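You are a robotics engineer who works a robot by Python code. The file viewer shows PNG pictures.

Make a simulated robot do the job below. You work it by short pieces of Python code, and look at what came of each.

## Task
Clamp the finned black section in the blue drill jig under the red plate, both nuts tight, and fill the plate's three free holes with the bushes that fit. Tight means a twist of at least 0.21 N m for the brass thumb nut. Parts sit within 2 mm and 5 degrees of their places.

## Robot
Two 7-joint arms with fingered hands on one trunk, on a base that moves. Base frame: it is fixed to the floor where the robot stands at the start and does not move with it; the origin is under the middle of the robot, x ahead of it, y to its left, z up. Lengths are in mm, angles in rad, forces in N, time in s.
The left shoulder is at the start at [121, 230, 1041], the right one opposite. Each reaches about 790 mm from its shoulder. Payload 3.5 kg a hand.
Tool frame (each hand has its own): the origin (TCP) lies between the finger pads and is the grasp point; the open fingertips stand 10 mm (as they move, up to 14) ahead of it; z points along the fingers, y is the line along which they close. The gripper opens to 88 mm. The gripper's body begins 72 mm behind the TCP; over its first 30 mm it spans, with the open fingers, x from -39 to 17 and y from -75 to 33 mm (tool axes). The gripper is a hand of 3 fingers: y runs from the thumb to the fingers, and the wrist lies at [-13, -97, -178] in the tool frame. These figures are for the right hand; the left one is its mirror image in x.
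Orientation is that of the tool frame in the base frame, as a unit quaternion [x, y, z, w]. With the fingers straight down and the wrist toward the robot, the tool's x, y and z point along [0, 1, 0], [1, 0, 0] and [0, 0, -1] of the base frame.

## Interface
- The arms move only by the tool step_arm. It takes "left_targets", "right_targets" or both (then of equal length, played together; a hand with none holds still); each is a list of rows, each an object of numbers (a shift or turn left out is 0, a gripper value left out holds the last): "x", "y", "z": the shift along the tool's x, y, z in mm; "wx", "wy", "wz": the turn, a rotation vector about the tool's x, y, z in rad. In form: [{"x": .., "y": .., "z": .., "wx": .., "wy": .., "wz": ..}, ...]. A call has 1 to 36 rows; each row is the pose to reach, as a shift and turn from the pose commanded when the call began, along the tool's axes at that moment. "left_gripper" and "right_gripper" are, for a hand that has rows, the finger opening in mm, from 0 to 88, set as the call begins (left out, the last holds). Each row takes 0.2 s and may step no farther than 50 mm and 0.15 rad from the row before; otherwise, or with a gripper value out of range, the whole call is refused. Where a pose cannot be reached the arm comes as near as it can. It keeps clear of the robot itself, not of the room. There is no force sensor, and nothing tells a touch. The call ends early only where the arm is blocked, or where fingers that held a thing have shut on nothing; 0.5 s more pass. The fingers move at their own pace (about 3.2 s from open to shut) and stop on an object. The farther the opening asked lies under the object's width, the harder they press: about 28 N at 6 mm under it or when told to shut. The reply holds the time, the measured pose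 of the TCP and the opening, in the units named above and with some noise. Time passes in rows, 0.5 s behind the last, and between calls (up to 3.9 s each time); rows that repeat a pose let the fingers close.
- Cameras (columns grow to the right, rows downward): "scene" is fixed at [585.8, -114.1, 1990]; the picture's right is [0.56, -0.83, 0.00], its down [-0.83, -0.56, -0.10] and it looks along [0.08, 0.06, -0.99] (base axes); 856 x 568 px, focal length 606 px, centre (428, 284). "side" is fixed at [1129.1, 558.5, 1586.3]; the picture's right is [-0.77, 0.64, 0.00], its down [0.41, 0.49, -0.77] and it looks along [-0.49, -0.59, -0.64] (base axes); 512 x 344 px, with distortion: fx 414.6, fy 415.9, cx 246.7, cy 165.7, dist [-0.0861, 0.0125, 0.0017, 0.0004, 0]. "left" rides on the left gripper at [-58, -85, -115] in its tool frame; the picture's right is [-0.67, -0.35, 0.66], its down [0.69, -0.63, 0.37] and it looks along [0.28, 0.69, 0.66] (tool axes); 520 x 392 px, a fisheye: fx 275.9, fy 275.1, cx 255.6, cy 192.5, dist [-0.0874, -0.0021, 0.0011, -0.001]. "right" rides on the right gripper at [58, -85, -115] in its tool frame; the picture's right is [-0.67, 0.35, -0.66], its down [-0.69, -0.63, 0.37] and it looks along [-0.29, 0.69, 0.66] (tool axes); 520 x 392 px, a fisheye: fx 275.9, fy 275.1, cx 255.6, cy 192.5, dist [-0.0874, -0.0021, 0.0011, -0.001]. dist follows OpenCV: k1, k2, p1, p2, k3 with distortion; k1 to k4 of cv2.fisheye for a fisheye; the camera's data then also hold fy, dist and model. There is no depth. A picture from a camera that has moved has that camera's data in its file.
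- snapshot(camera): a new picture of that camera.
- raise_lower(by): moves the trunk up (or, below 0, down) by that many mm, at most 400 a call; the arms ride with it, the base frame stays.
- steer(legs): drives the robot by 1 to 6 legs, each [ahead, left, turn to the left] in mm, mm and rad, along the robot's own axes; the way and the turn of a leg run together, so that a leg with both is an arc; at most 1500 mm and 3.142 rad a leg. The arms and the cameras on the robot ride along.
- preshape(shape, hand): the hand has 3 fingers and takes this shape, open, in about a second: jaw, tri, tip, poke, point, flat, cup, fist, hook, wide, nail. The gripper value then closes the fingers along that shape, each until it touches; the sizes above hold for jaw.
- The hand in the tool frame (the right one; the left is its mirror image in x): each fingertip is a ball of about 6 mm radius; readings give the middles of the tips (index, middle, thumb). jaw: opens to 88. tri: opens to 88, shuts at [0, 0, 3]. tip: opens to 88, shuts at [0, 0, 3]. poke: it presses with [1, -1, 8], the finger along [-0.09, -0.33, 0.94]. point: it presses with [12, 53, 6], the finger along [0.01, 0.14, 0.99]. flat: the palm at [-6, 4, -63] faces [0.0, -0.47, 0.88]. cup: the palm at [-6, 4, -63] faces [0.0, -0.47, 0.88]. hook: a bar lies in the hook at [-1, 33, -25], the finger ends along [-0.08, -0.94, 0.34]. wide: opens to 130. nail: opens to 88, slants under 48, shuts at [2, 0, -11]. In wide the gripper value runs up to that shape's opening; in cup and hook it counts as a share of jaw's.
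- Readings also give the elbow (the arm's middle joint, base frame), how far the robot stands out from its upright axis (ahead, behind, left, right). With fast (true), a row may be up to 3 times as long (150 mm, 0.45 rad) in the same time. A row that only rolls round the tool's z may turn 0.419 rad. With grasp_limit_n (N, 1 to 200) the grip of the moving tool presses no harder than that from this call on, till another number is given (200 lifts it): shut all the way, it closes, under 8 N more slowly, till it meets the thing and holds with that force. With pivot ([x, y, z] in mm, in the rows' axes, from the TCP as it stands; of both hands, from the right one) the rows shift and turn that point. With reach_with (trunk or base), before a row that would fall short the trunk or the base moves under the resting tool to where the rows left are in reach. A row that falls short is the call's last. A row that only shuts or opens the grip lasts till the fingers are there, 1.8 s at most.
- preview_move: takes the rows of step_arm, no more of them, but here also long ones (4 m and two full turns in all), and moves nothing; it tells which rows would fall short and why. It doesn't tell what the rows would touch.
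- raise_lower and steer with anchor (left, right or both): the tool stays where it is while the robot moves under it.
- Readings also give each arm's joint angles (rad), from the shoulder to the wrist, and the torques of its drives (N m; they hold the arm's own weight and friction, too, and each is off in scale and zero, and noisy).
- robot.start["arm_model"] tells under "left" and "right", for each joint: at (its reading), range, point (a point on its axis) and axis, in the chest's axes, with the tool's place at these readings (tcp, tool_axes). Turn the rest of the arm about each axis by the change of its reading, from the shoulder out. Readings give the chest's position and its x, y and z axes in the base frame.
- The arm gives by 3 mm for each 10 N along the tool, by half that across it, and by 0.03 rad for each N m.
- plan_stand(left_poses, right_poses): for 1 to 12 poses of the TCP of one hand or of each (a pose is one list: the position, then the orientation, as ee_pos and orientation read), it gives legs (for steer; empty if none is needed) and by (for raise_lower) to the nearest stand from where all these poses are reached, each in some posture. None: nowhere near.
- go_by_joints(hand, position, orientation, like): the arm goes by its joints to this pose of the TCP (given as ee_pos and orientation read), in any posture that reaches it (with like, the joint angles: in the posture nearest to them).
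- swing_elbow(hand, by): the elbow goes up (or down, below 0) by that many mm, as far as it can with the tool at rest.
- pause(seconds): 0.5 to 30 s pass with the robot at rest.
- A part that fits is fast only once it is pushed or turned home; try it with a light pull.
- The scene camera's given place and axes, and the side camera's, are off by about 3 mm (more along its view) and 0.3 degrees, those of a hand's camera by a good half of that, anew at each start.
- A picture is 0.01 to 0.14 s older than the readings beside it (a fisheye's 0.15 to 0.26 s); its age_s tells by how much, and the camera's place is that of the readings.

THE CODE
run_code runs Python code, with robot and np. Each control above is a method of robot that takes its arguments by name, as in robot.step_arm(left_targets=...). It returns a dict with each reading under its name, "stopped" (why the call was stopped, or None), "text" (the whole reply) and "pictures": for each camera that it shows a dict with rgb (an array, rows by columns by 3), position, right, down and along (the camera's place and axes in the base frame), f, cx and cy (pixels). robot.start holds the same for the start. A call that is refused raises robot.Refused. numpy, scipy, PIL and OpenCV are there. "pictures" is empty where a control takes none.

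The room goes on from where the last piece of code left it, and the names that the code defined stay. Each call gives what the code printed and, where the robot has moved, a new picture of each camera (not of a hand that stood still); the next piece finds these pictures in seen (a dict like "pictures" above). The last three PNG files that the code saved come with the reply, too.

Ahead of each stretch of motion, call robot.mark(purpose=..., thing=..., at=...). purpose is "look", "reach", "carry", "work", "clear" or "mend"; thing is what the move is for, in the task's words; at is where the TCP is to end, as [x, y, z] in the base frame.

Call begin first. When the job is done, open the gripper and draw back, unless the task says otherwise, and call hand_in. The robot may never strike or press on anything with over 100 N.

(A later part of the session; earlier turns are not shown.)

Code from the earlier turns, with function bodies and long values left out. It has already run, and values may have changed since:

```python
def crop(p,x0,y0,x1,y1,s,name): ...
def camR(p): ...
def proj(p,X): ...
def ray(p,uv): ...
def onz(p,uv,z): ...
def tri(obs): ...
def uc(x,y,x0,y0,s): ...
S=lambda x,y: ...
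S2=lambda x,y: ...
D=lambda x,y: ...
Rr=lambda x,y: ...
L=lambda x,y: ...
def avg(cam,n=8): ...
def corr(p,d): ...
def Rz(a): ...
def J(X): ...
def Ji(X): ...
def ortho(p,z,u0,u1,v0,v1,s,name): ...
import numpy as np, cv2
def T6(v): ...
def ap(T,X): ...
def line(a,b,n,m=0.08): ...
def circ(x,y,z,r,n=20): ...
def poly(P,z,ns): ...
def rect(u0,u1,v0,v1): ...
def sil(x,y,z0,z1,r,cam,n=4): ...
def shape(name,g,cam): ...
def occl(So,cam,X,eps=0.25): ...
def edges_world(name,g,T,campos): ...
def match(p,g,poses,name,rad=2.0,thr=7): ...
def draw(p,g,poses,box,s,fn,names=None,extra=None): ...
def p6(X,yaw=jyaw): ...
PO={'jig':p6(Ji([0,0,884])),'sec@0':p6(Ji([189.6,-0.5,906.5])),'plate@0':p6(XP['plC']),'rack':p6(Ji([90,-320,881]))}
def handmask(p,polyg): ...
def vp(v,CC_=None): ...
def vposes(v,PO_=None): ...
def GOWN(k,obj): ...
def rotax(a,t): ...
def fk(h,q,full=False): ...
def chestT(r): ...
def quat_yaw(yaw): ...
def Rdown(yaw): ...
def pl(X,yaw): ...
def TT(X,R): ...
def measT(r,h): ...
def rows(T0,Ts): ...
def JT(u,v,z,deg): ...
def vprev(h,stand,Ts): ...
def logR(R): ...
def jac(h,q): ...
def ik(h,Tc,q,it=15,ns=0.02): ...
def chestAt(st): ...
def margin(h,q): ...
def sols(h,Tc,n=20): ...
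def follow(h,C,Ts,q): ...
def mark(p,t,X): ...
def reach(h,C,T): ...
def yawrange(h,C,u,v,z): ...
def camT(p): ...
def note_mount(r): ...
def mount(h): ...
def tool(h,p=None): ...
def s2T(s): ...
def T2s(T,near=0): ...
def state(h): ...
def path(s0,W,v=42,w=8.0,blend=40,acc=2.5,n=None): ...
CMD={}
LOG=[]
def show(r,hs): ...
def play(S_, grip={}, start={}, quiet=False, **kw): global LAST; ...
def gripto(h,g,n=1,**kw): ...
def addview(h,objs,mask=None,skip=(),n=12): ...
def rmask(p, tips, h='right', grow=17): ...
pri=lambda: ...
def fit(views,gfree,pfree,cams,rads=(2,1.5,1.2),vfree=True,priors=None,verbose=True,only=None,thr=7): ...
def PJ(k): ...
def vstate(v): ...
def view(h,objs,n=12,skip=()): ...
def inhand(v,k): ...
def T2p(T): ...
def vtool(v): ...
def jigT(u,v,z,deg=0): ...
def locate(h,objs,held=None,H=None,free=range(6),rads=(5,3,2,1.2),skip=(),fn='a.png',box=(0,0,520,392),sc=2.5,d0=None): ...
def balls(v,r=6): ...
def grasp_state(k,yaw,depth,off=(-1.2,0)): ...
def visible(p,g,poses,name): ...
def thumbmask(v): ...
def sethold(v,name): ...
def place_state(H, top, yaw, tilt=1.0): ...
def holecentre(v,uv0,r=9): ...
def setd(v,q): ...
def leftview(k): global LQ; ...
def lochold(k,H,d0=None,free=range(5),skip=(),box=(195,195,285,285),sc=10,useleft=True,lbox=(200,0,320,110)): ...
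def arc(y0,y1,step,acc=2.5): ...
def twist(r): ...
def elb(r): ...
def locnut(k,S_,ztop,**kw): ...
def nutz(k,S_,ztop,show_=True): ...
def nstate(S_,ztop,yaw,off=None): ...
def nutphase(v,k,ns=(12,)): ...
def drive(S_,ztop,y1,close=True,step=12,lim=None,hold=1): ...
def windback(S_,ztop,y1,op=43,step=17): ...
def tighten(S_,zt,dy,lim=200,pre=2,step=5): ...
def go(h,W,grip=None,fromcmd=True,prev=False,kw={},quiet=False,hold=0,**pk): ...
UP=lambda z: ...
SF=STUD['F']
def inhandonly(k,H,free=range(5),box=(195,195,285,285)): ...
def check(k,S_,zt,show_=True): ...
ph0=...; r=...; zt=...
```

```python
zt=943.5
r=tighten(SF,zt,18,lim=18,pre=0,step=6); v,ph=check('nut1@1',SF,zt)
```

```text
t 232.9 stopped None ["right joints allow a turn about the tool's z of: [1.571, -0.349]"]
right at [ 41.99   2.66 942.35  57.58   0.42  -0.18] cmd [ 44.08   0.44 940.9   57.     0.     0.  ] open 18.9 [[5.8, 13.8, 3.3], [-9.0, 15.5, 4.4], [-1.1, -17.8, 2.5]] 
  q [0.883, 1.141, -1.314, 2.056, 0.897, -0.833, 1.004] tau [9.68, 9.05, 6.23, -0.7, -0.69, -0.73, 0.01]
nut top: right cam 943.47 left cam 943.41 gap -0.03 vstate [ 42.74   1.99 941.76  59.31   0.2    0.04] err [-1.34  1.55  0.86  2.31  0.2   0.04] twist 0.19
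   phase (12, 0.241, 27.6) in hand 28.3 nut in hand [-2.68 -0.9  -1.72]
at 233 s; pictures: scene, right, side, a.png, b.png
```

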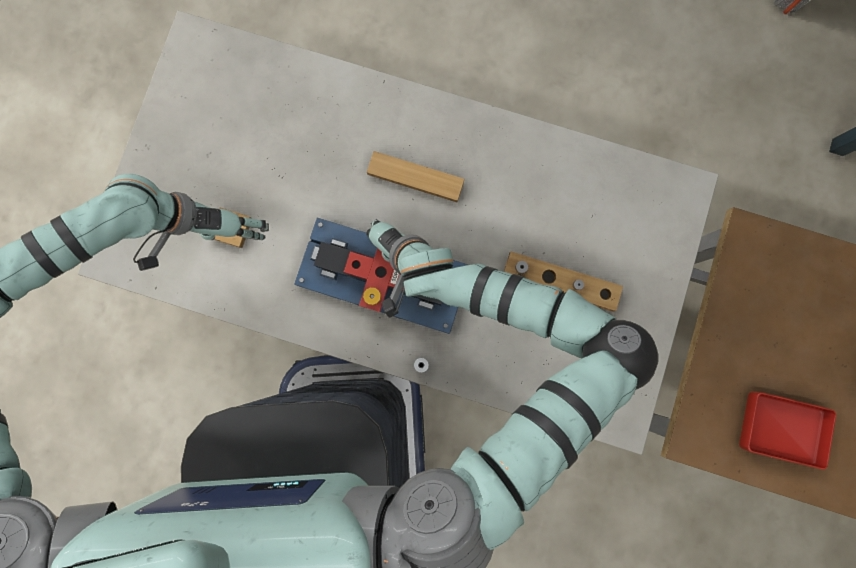

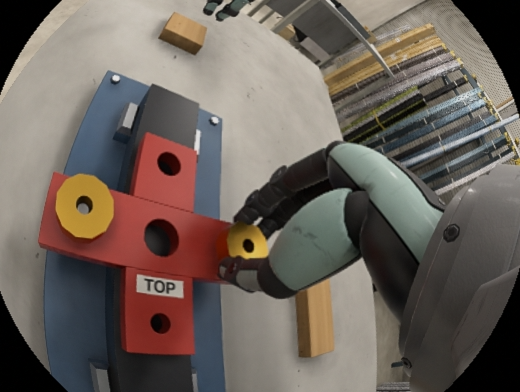

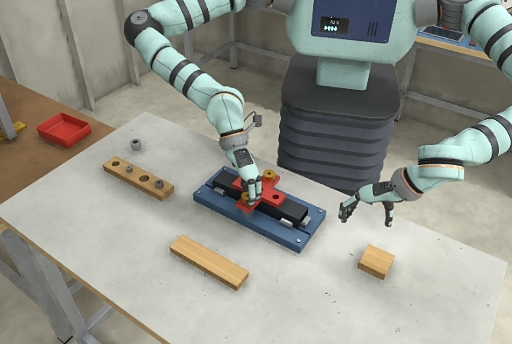

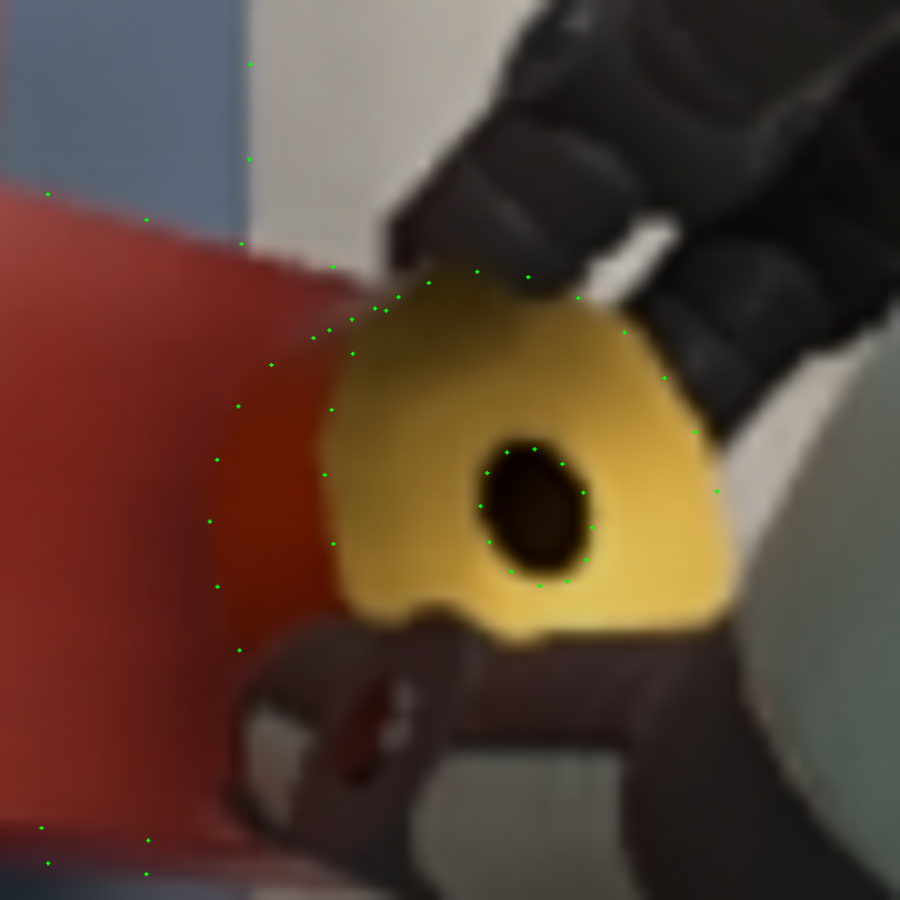

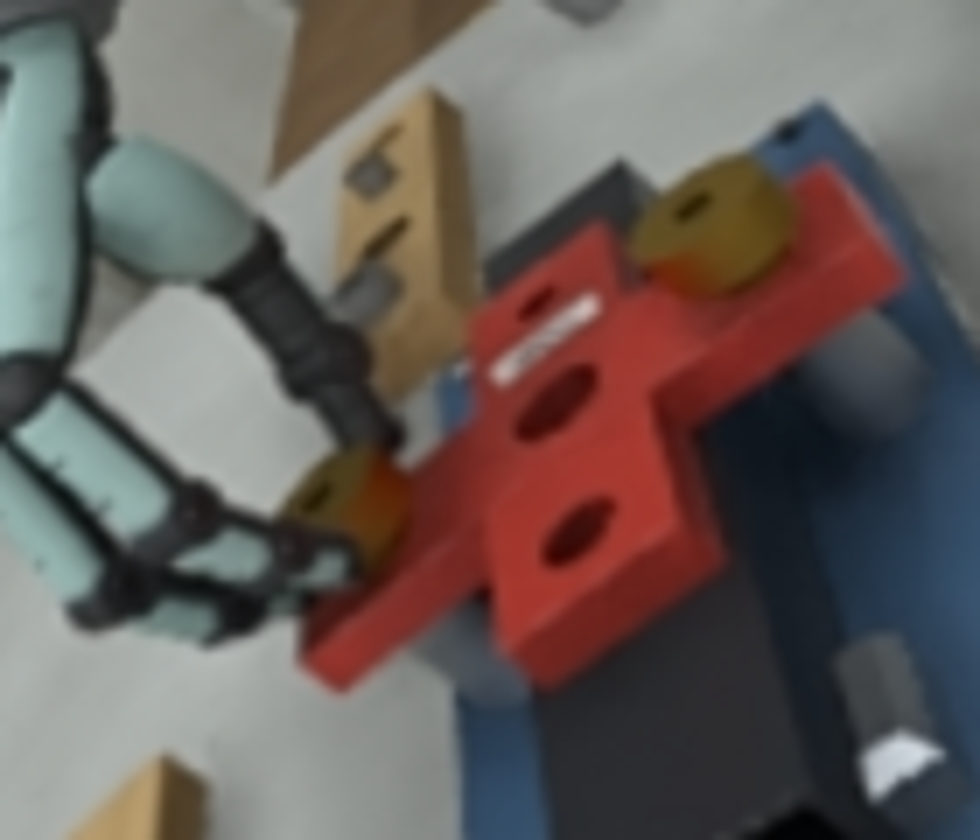

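```python
OFF=(0.5,-0.6)
r=tighten(SF,zt,15,lim=200,pre=1); v,ph=check('nut1@1',SF,zt); print(twist(r))
```

```text
t 234.2 stopped None ["right joints allow a turn about the tool's z of: [1.222, -0.524]"]
right at [ 42.62   2.77 940.23  42.53   0.21  -0.01] cmd [ 45.37  -0.57 940.9   42.     0.     0.  ] open 16.7 [[5.1, 12.4, 3.7], [-9.0, 15.5, 4.4], [1.0, -18.4, 2.2]] 
  q [0.808, 1.086, -1.234, 2.107, 0.81, -1.114, 1.384] tau [9.6, 10.0, 5.83, -1.24, -0.82, -1.34, -0.03]
nut top: right cam 943.37 left cam 943.36 gap -0.13 vstate [ 43.01   2.95 941.57  43.32   0.52  -0.12] err [-2.36  3.52  0.67  1.32  0.52 -0.12] twist 0.21
   phase (12, 0.348, 14.7) in hand 1.4 nut in hand [-3.41 -1.02 -1.82]
(0.21453514348452032, array([ 0.05, -0.22,  1.21]))
at 234 s; pictures: scene, right, side, a.png, b.png
```

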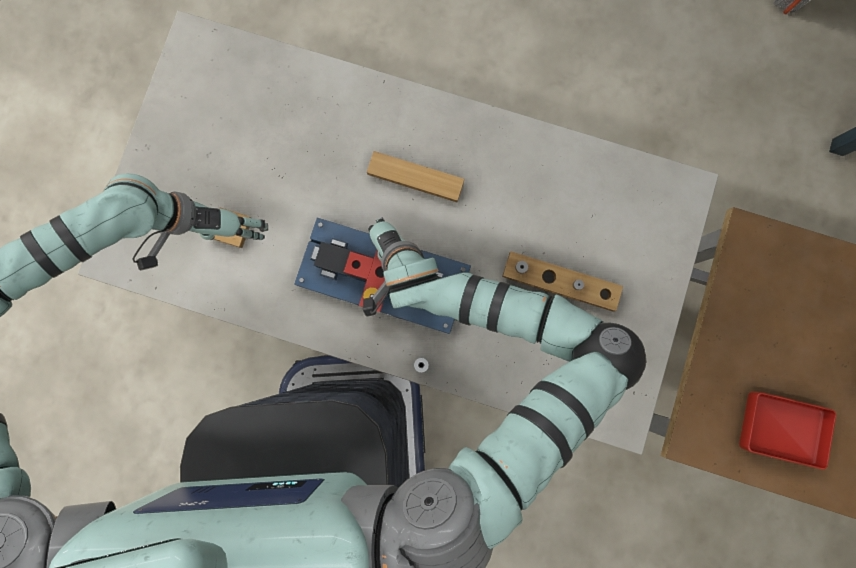

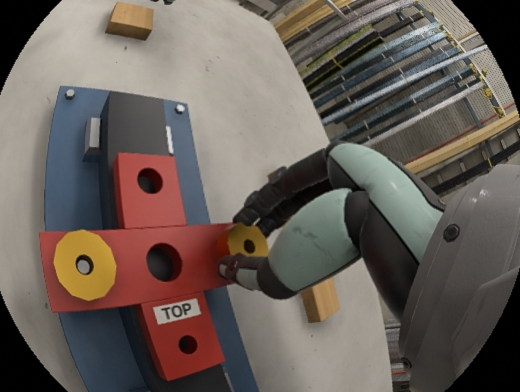

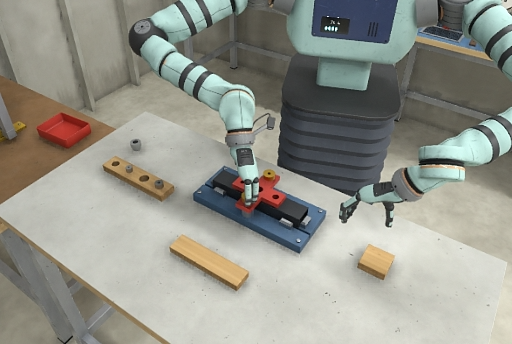

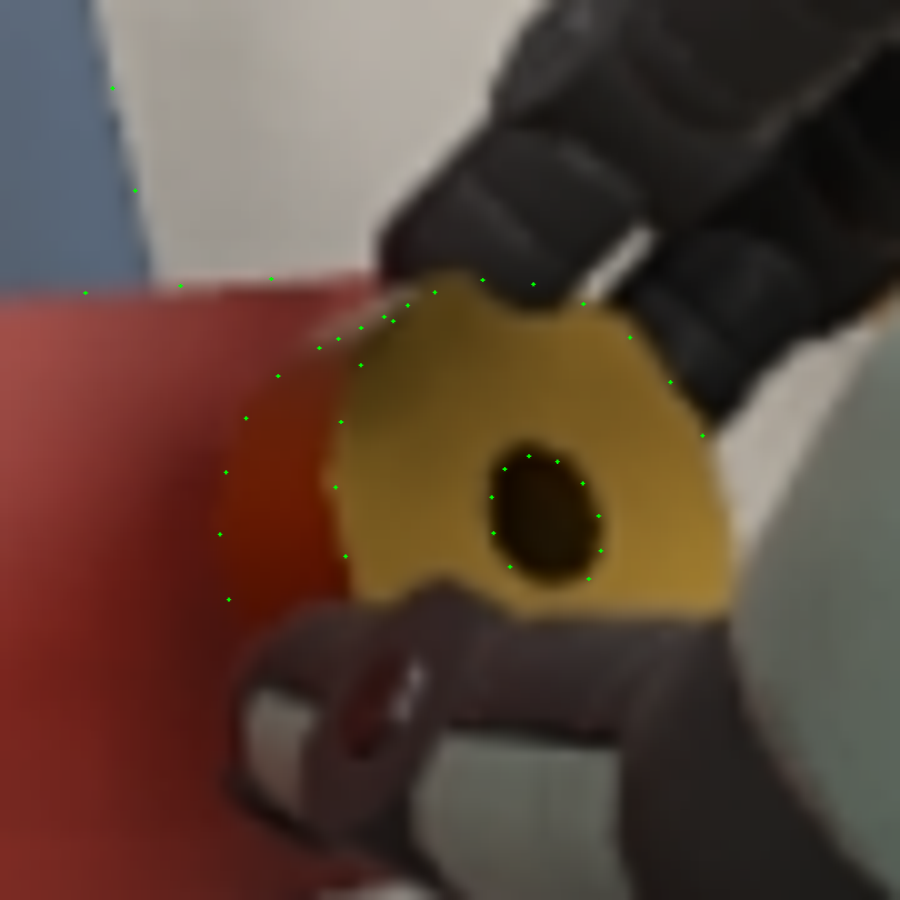

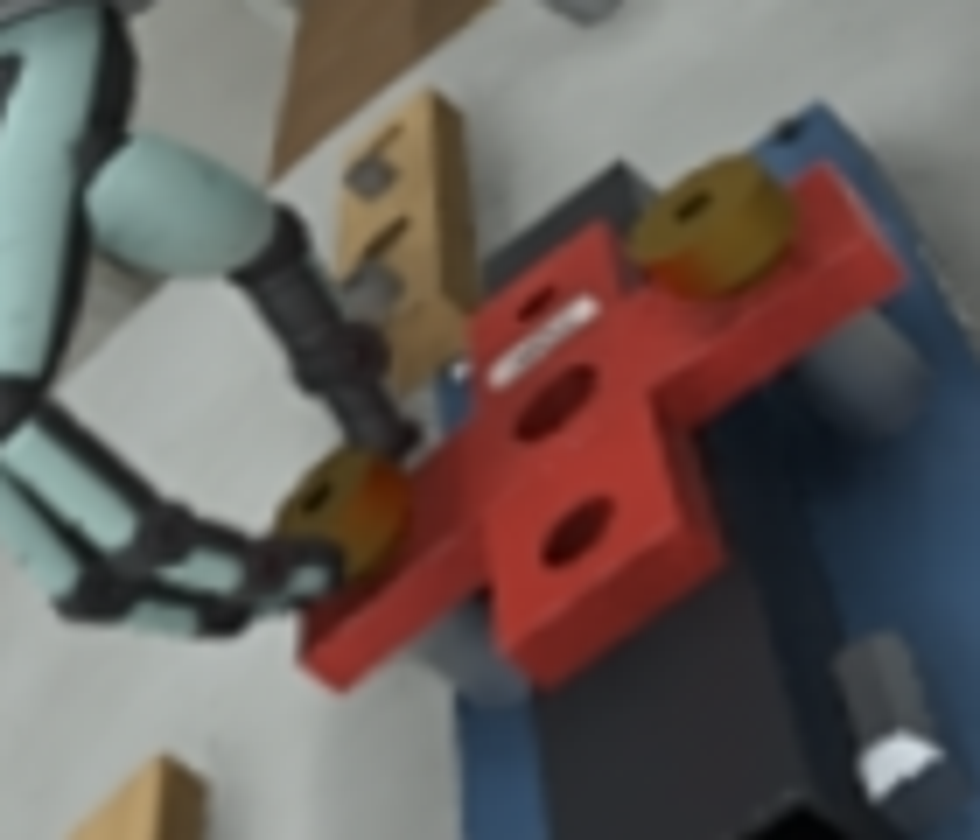

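```python
def wristM(r):
    q=np.array(r['right_joint angles']); tau=np.array(r['right_joint torques']); T,Ps,As=fk('right',q,True)
    return As[4:]@T[:3,:3],tau[4:]
free=[l for l in LOG if l['right_opening']>40 or 49<l['time']<57.5 or 150<l['time']<158.5]
A=[];b=[]
for l in free:
    a,t=wristM(l); A.append(np.hstack([a[:,:2],np.eye(3)])); b.append(t)
A=np.vstack(A); b=np.concatenate(b); xg=np.linalg.lstsq(A,b,rcond=None)[0]; print('gravity moment, zeros',xg,(A@xg-b).reshape(-1,3).std(0))
def Mext(r):
    a,t=wristM(r); return np.linalg.solve(a,t-xg[2:])-np.r_[xg[:2],0]
rr=np.array([13,97,178.])
for l in LOG:
    if l['time']>58 and l['right_opening']<30 and not 150<l['time']<158.5:
        M=Mext(l); print(l['time'],round(l['st']['right'][3]),M,'twist %.3f'%(M@rr/178),[x[0] for x in l['right_fingertips']])
```

```text
gravity moment, zeros [-0.33  0.03 -0.03  0.05  0.04] [0.05 0.05 0.02]
58.1 225 [ 0.38 -0.02 -0.03] twist -0.008 [4.9, -10.4, 1.3]
59.1 225 [-0.28 -0.15  0.1 ] twist -0.003 [4.9, -10.4, 0.0]
62.9 105 [ 0.51  0.89 -0.47] twist 0.050 [4.9, -9.0, -0.1]
66.7 -20 [ 0.46 -0.43  0.13] twist -0.078 [5.4, -9.0, -0.1]
78.5 0 [-0.43  0.17 -0.02] twist 0.044 [5.2, -10.3, 0.0]
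92.2 0 [-0.27  1.75 -0.84] twist 0.090 [6.7, -8.5, 3.4]
105.9 0 [-0.24  0.58 -0.25] twist 0.047 [7.8, -10.0, -3.5]
117.6 120 [ 0.4   1.62 -0.78] twist 0.129 [-0.1, -9.2, -3.5]
126.2 12 [-0.51 -0.3   0.25] twist 0.049 [5.4, -9.5, 0.9]
137.4 140 [-0.04 -0.14  0.08] twist 0.000 [5.3, -8.8, -0.1]
139.2 95 [ 0.22 -0.3   0.21] twist 0.064 [5.3, -8.6, -0.1]
140.9 50 [-0.24 -1.    0.75] twist 0.190 [5.6, -8.6, -3.2]
142.6 34 [ 0.01 -1.49  1.11] twist 0.297 [5.0, -10.3, -3.7]
143.9 18 [ 2.07 -3.23  1.72] twist 0.111 [4.0, -8.9, 10.8]
159.1 228 [ 0.29 -0.14  0.03] twist -0.026 [4.4, -10.0, -0.4]
164.3 0 [ 0.49 -0.88  0.46] twist 0.018 [5.6, -8.4, 1.1]
177.5 0 [ 0.15 -0.61  0.35] twist 0.024 [6.1, -9.2, 1.3]
190.8 0 [ 0.18 -0.23  0.02] twist -0.091 [5.4, -8.4, 1.2]
204.3 0 [-0.21 -0.97  0.59] twist 0.048 [4.7, -8.8, 1.4]
218.0 0 [ 0.24 -1.22  0.68] twist 0.033 [4.6, -8.8, 0.9]
227.1 195 [ 0.27  0.52 -0.24] twist 0.060 [5.4, -8.8, -1.2]
228.7 155 [ 0.25  0.49 -0.21] twist 0.076 [5.4, -10.1, 1.0]
230.2 115 [ 0.5  -0.12 -0.  ] twist -0.029 [4.6, -10.1, 1.7]
231.7 76 [ 0.55 -0.56  0.32] twist 0.056 [4.6, -9.0, -0.1]
232.9 58 [ 0.13 -0.99  0.69] twist 0.164 [5.8, -9.0, -1.1]
234.2 43 [ 0.15 -1.37  0.93] twist 0.195 [5.1, -9.0, 1.0]
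at 234 s; pictures: none, as the robot has not moved
```

```python
tw=lambda r:float(Mext(r)@rr/178)
OFF=(-0.3,-0.6)
r=tighten(SF,zt,16,lim=200,pre=0,step=6); v,ph=check('nut1@1',SF,zt); print('twist',tw(r),Mext(r))
```

```text
t 235.3 stopped None ["right joints allow a turn about the tool's z of: [0.873, -0.873]"]
right at [ 43.18   4.14 942.05  26.92   0.21  -0.03] cmd [ 45.    -0.07 940.9   26.     0.     0.  ] open 16.3 [[5.1, 12.4, 3.7], [-9.0, 15.5, 4.4], [0.8, -18.1, 2.0]] 
  q [0.785, 1.007, -1.201, 2.133, 0.819, -1.426, 1.752] tau [8.21, 10.24, 5.37, -0.35, -0.82, -1.69, 0.0]
nut top: right cam 943.23 left cam 943.19 gap -0.27 vstate [ 43.3    4.22 941.76  29.11   0.42   0.09] err [-1.7   4.29  0.86  3.11  0.42  0.09] twist 0.28
   phase (12, 0.349, 4.3) in hand 5.2 nut in hand [-4.29 -0.66 -1.51]
twist 0.26560135618983777 [-0.08 -1.61  1.15]
at 235 s; pictures: scene, right, side, a.png, b.png
```

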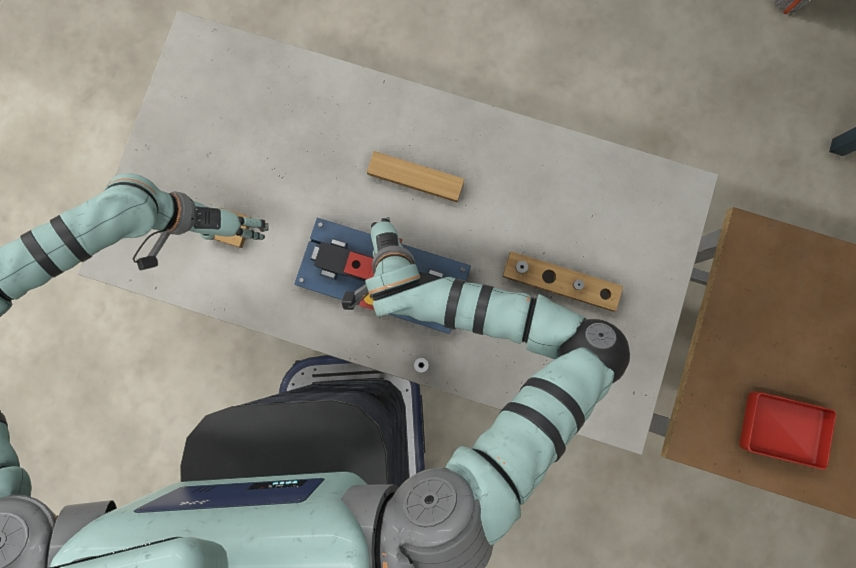

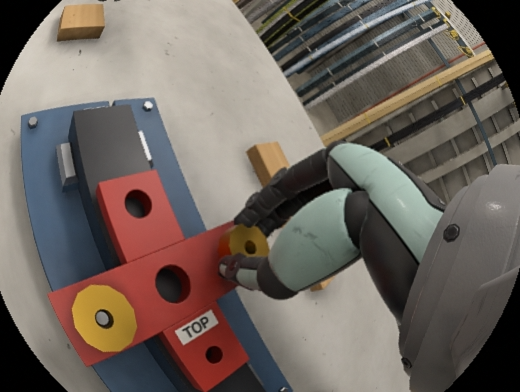

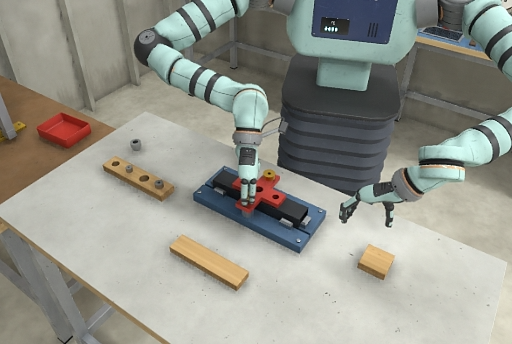

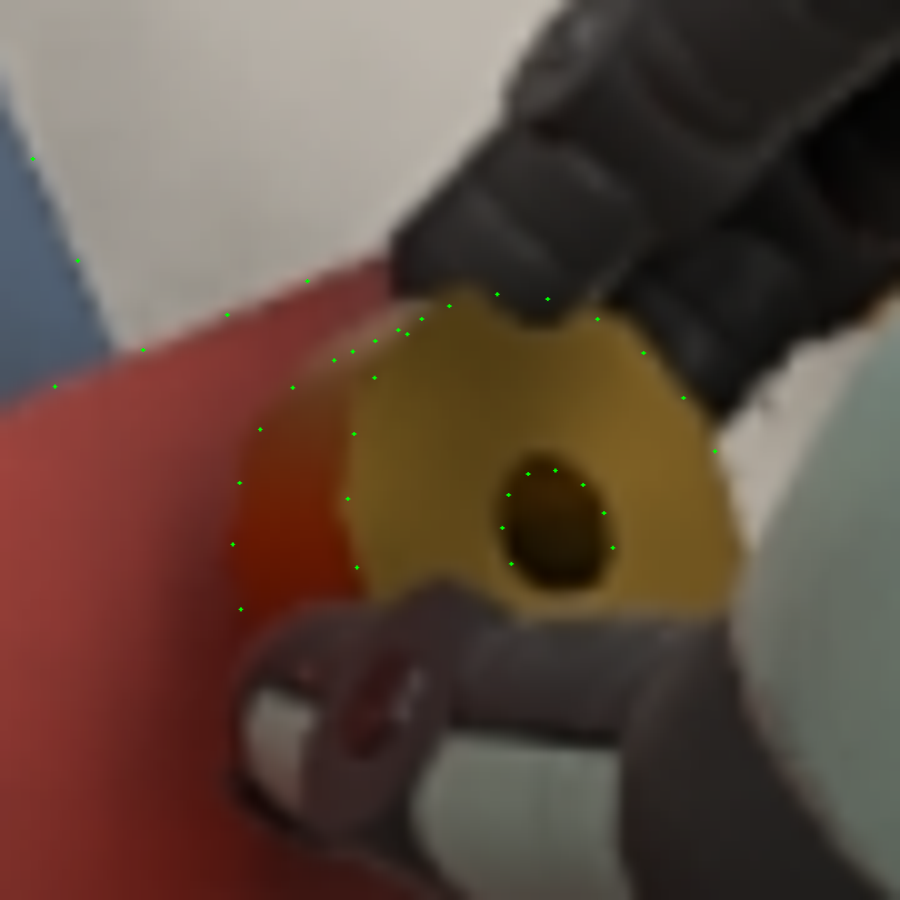

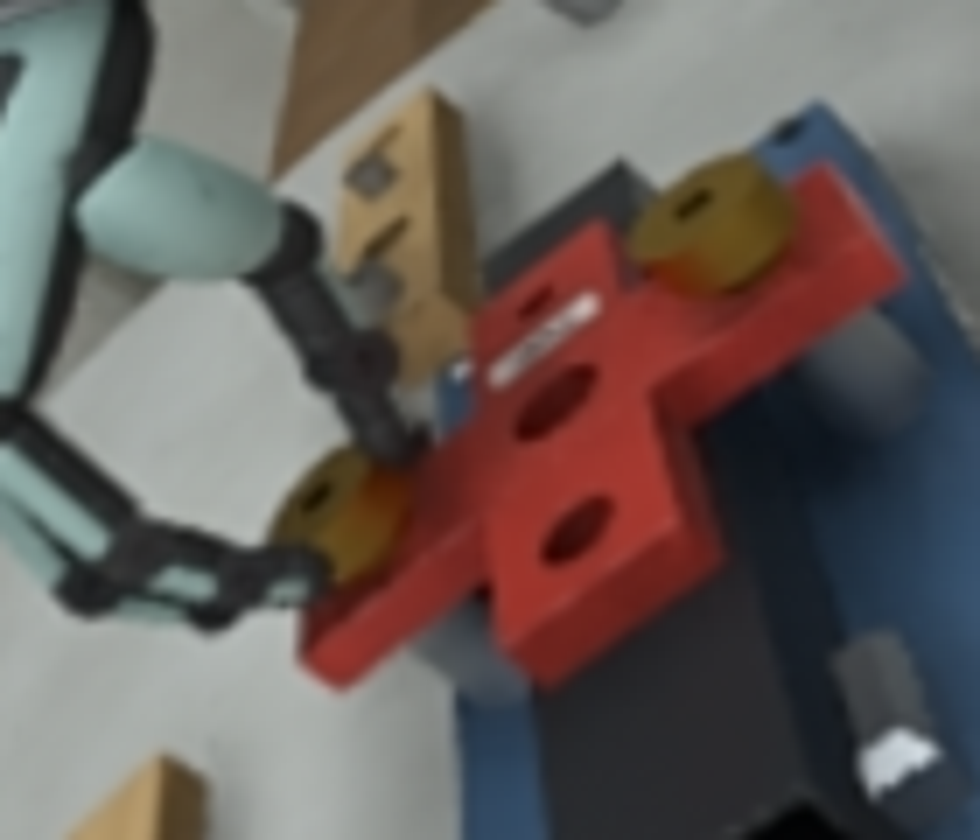

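```python
OFF=(1.0,-0.2); zt=942.8
r=windback(SF,zt,56,op=38,step=12); v,ph=check('nut1@1',SF,943.5,False); print('twist',tw(r))
```

```text
t 239.1 stopped None ["right joints allow a turn about the tool's z of: [1.396, -0.349]"]
right at [ 43.93  -1.03 941.7   56.26  -0.    -0.27] cmd [ 45.53  -1.   940.2   56.     0.     0.  ] open 39.6 [[6.0, 24.8, 3.1], [-9.7, 25.3, 2.6], [0.3, -26.1, 2.4]] 
  q [0.873, 1.143, -1.297, 2.063, 0.897, -0.866, 1.03] tau [8.79, 6.0, 5.28, 1.56, -0.22, 0.18, 0.08]
nut top: right cam 943.69 left cam 943.34 gap 0.19 vstate [ 44.62  -1.46 942.24  56.16   0.09  -0.45] err [-0.91 -0.46  2.04  0.16  0.09 -0.45] twist 0.07
   phase (12, 0.158, 6.8) in hand 10.6 nut in hand [ 0.94  0.97 -1.45]
twist 0.04673099718208499
at 239 s; pictures: scene, right, side
```

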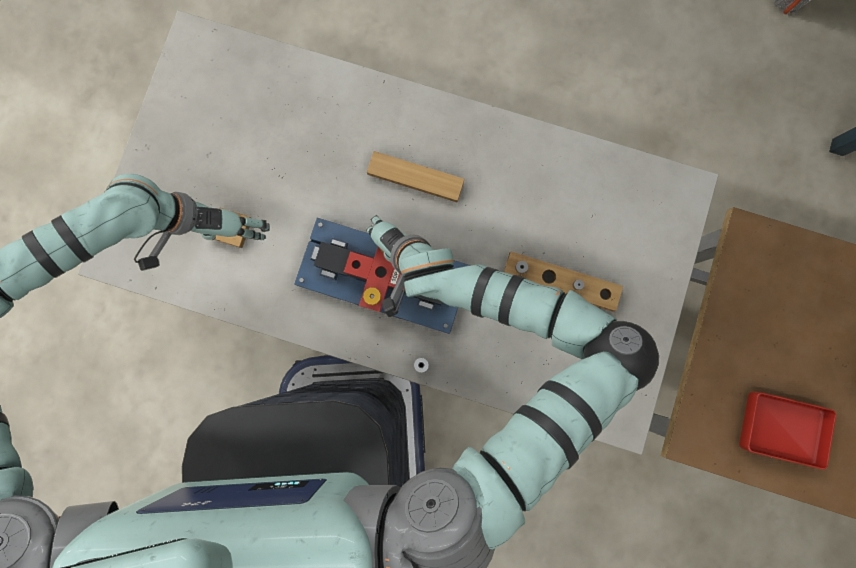

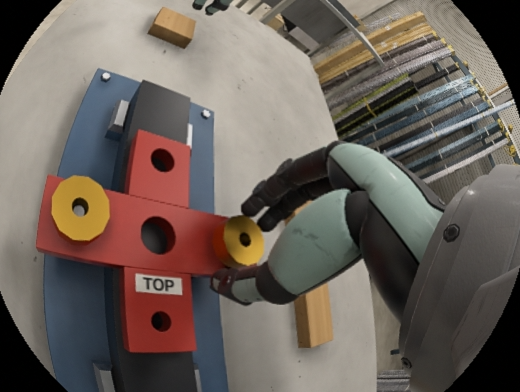

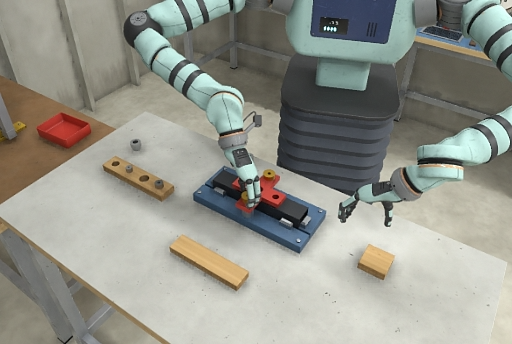

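```python
OFF=(0.5,-1.0); zt=942.0
r=tighten(SF,zt,30,lim=200,pre=5,step=7); v,ph=check('nut1@1',SF,943.4); print('twist',tw(r),Mext(r))
```

```text
t 241.6 stopped None ["right joints allow a turn about the tool's z of: [0.873, -0.873]"]
right at [ 47.64  -3.7  940.19  25.98   0.11  -0.37] cmd [ 45.71  -0.61 939.4   26.     0.     0.  ] open 17.2 [[1.9, 15.9, 3.3], [-8.9, 10.2, 1.0], [-5.3, -12.5, 0.0]] 
  q [0.768, 1.011, -1.189, 2.126, 0.81, -1.433, 1.752] tau [9.68, 0.95, 5.62, 4.34, -0.01, 1.67, 0.41]
nut top: right cam 943.30 left cam 943.43 gap -0.20 vstate [ 47.27  -3.29 939.19  26.9   -0.04  -0.18] err [ 1.56 -2.67 -0.21  0.9  -0.04 -0.18] twist 0.11
   phase (12, 0.18, 2.3) in hand 5.4 nut in hand [ 4.12 -0.9  -4.12]
twist 0.09612677091695691 [-0.21  1.62 -0.77]
at 242 s; pictures: scene, right, side, a.png, b.png
```

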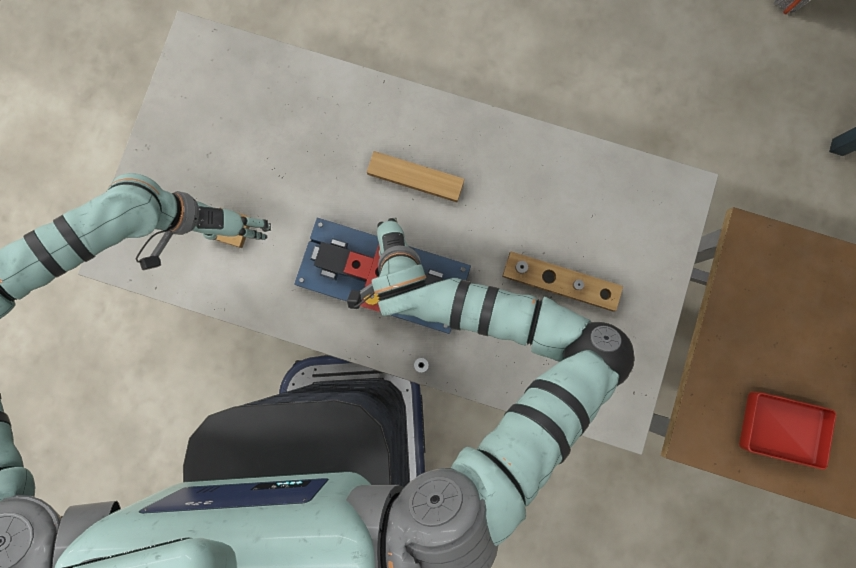

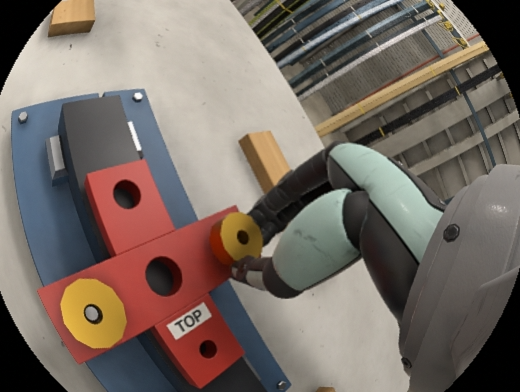

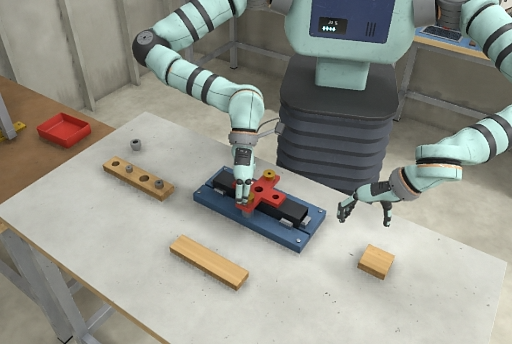

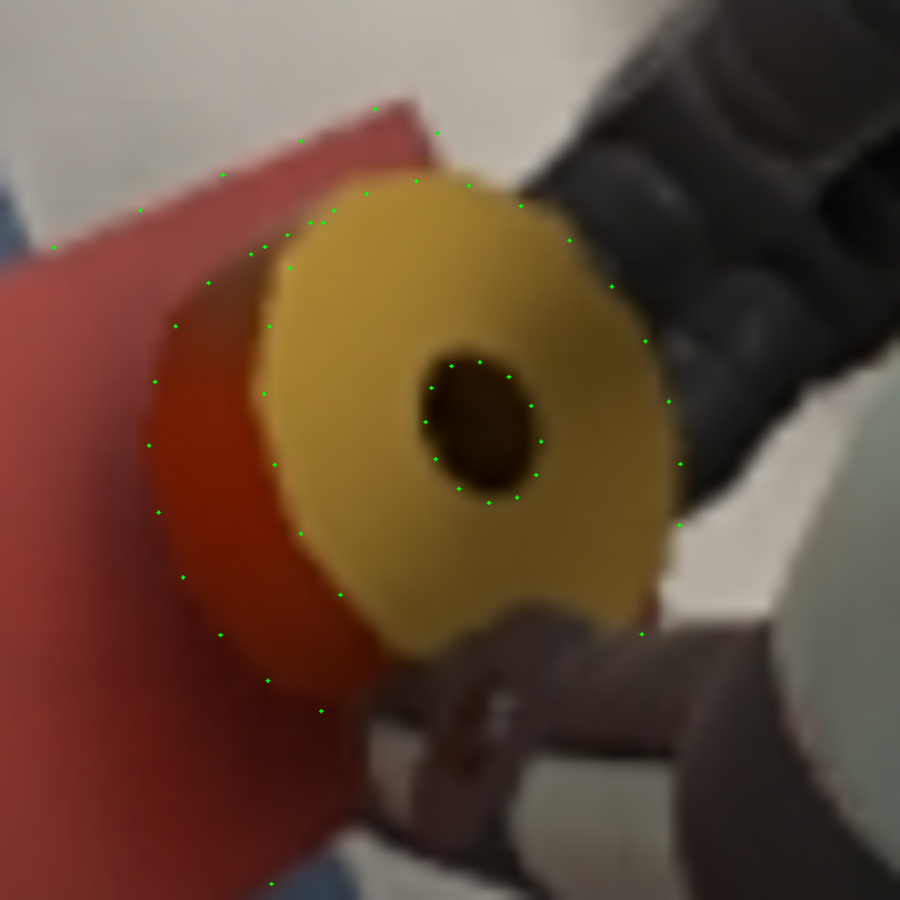

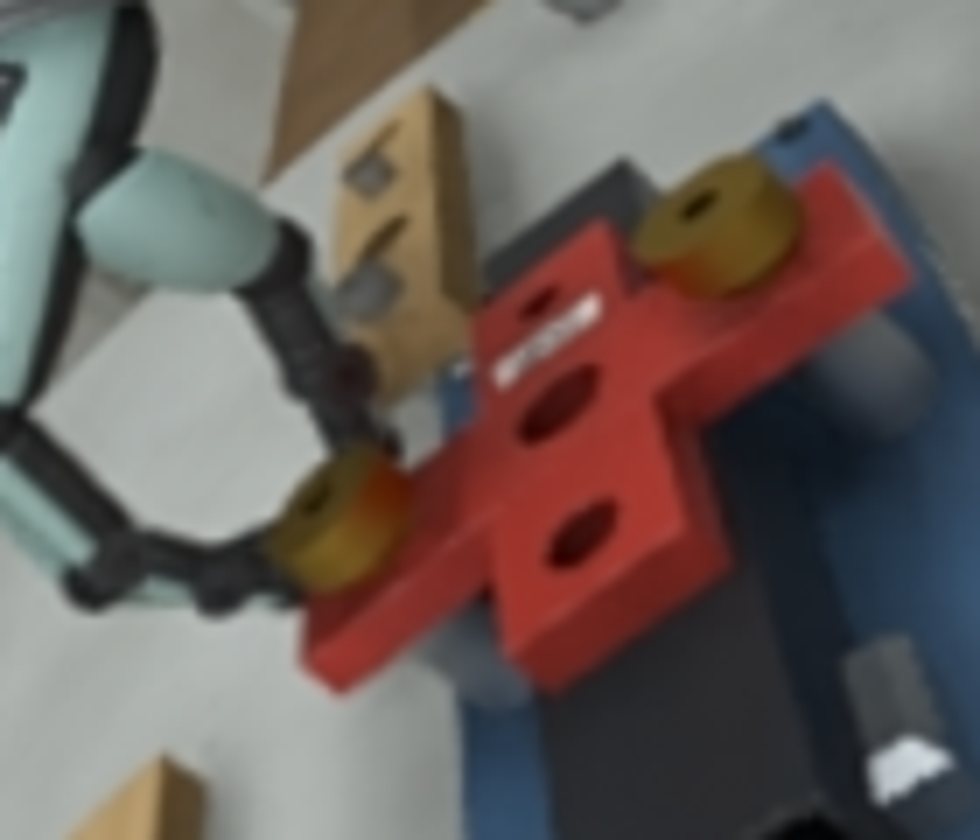

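```python
mark('mend','brass thumb nut',Ji(SF+[0,0,56]))
OFF=(-2.2,-0.6); zt=942.8
r=windback(SF,zt,62,op=40,step=12); v,ph=check('nut1@1',SF,943.5); print('twist',tw(r))
print('near nut',nutphase(v,'nut2@2'))
```

```text
t 244.6 stopped None ["right joints allow a turn about the tool's z of: [1.571, -0.175]"]
right at [ 42.18   0.21 941.38  62.2    0.13  -0.51] cmd [ 42.93   0.96 940.2   62.     0.     0.  ] open 40.3 [[5.5, 25.9, 3.9], [-8.9, 25.8, 2.8], [-1.5, -27.3, 3.1]] 
  q [0.916, 1.154, -1.347, 2.042, 0.948, -0.768, 0.876] tau [9.6, 6.2, 5.01, 1.05, -0.1, 0.32, 0.06]
nut top: right cam 943.71 left cam 943.40 gap 0.21 vstate [ 41.91   1.66 940.85  60.21   0.3   -0.51] err [-1.02  0.7   0.65 -1.79  0.3  -0.51] twist 0.03
   phase (12, 0.124, 2.4) in hand 2.2 nut in hand [-2.93 -0.28 -2.84]
twist -0.00330828847171086
near nut [(12, 0.19, 24.5)]
at 245 s; pictures: scene, right, side, a.png, b.png
```

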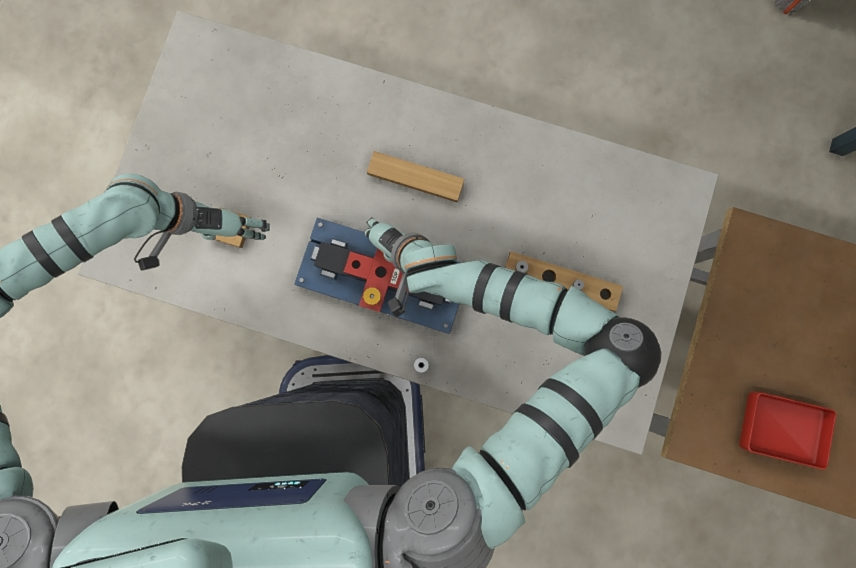

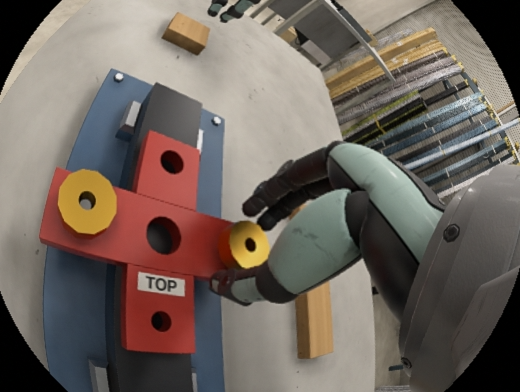

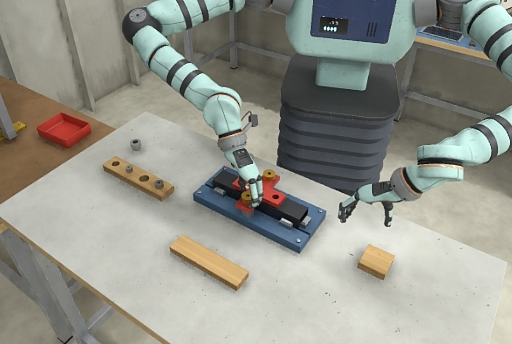

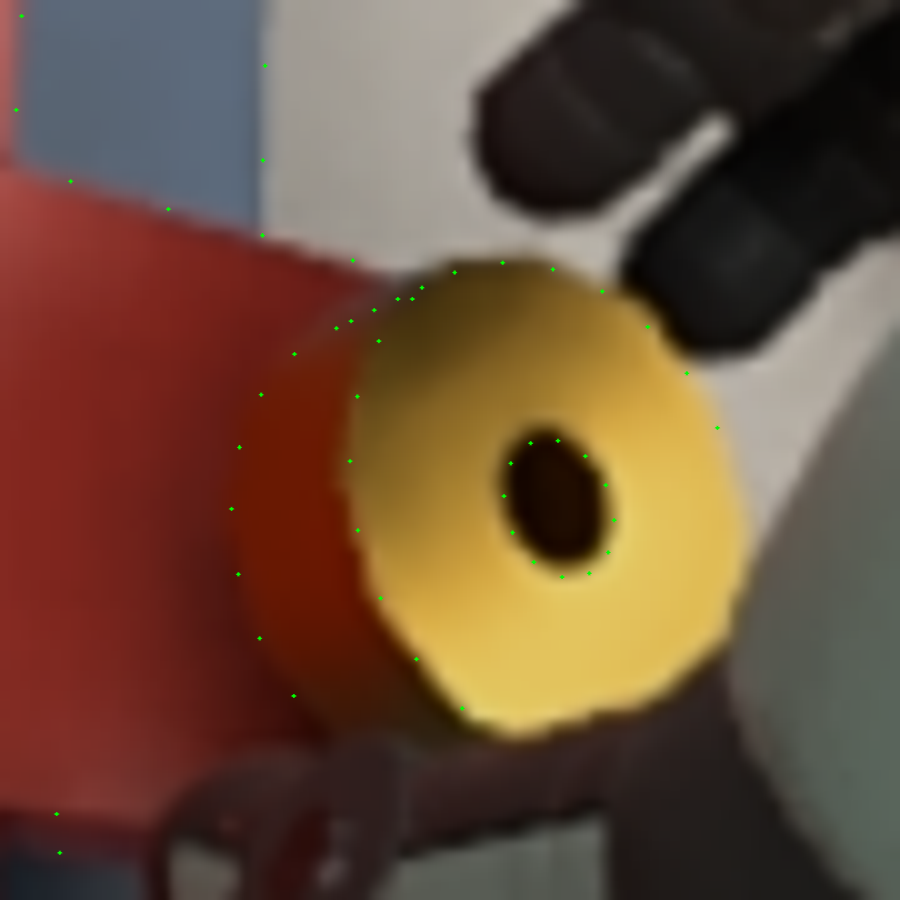

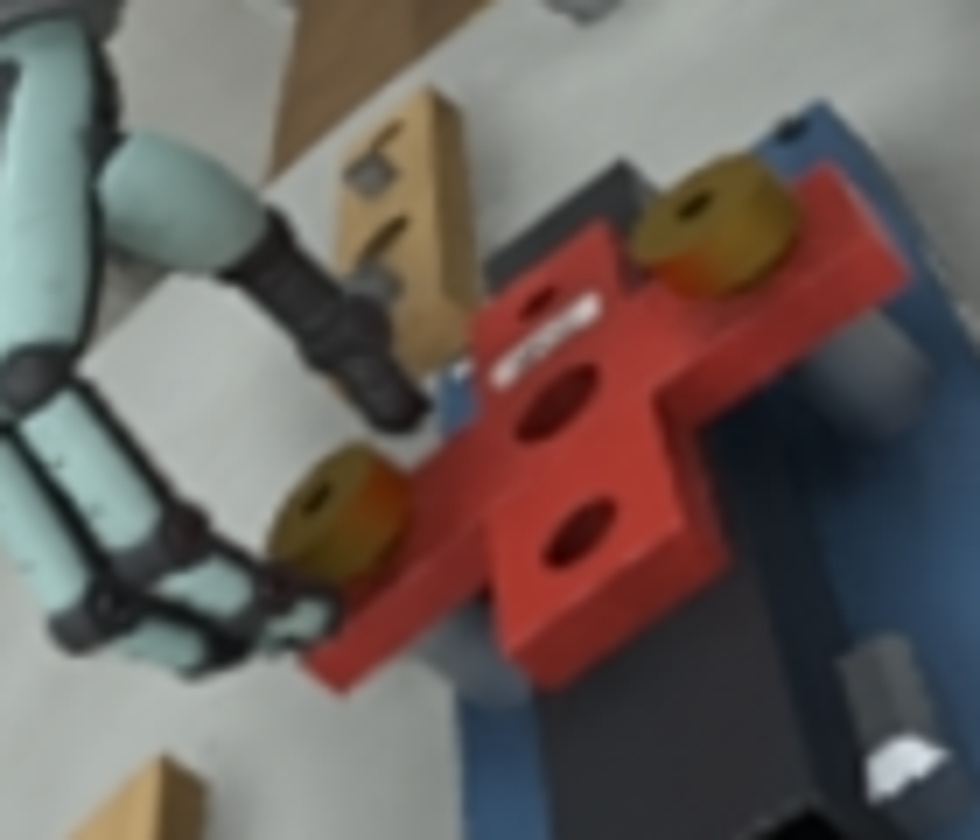

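```python
mark('work','brass thumb nut',Ji(SF+[0,0,56]))
OFF=(-1.7,-0.6)
r=tighten(SF,zt,20,lim=200,pre=5,step=6); v,ph=check('nut1@1',SF,943.4); print('twist',tw(r),Mext(r))
```

```text
t 247.9 stopped None ["right joints allow a turn about the tool's z of: [1.222, -0.524]"]
right at [ 43.15   1.51 941.64  42.61   0.45  -0.09] cmd [ 43.9    1.06 940.2   42.     0.     0.  ] open 17.3 [[6.5, 14.0, 3.1], [-9.1, 15.4, 3.1], [-5.6, -17.4, 1.8]] 
  q [0.803, 1.087, -1.229, 2.107, 0.808, -1.11, 1.382] tau [9.33, 7.51, 5.95, 0.86, -0.54, -0.29, 0.12]
nut top: right cam 943.54 left cam 943.30 gap 0.04 vstate [ 43.08   1.65 940.5   42.9    0.45  -0.09] err [-0.83  0.59  0.3   0.9   0.45 -0.09] twist 0.18
   phase (12, 0.2, 3.7) in hand 20.8 nut in hand [-2.14 -0.16 -3.05]
twist 0.16040928801464405 [-0.16 -0.41  0.4 ]
at 248 s; pictures: scene, right, side, a.png, b.png
```

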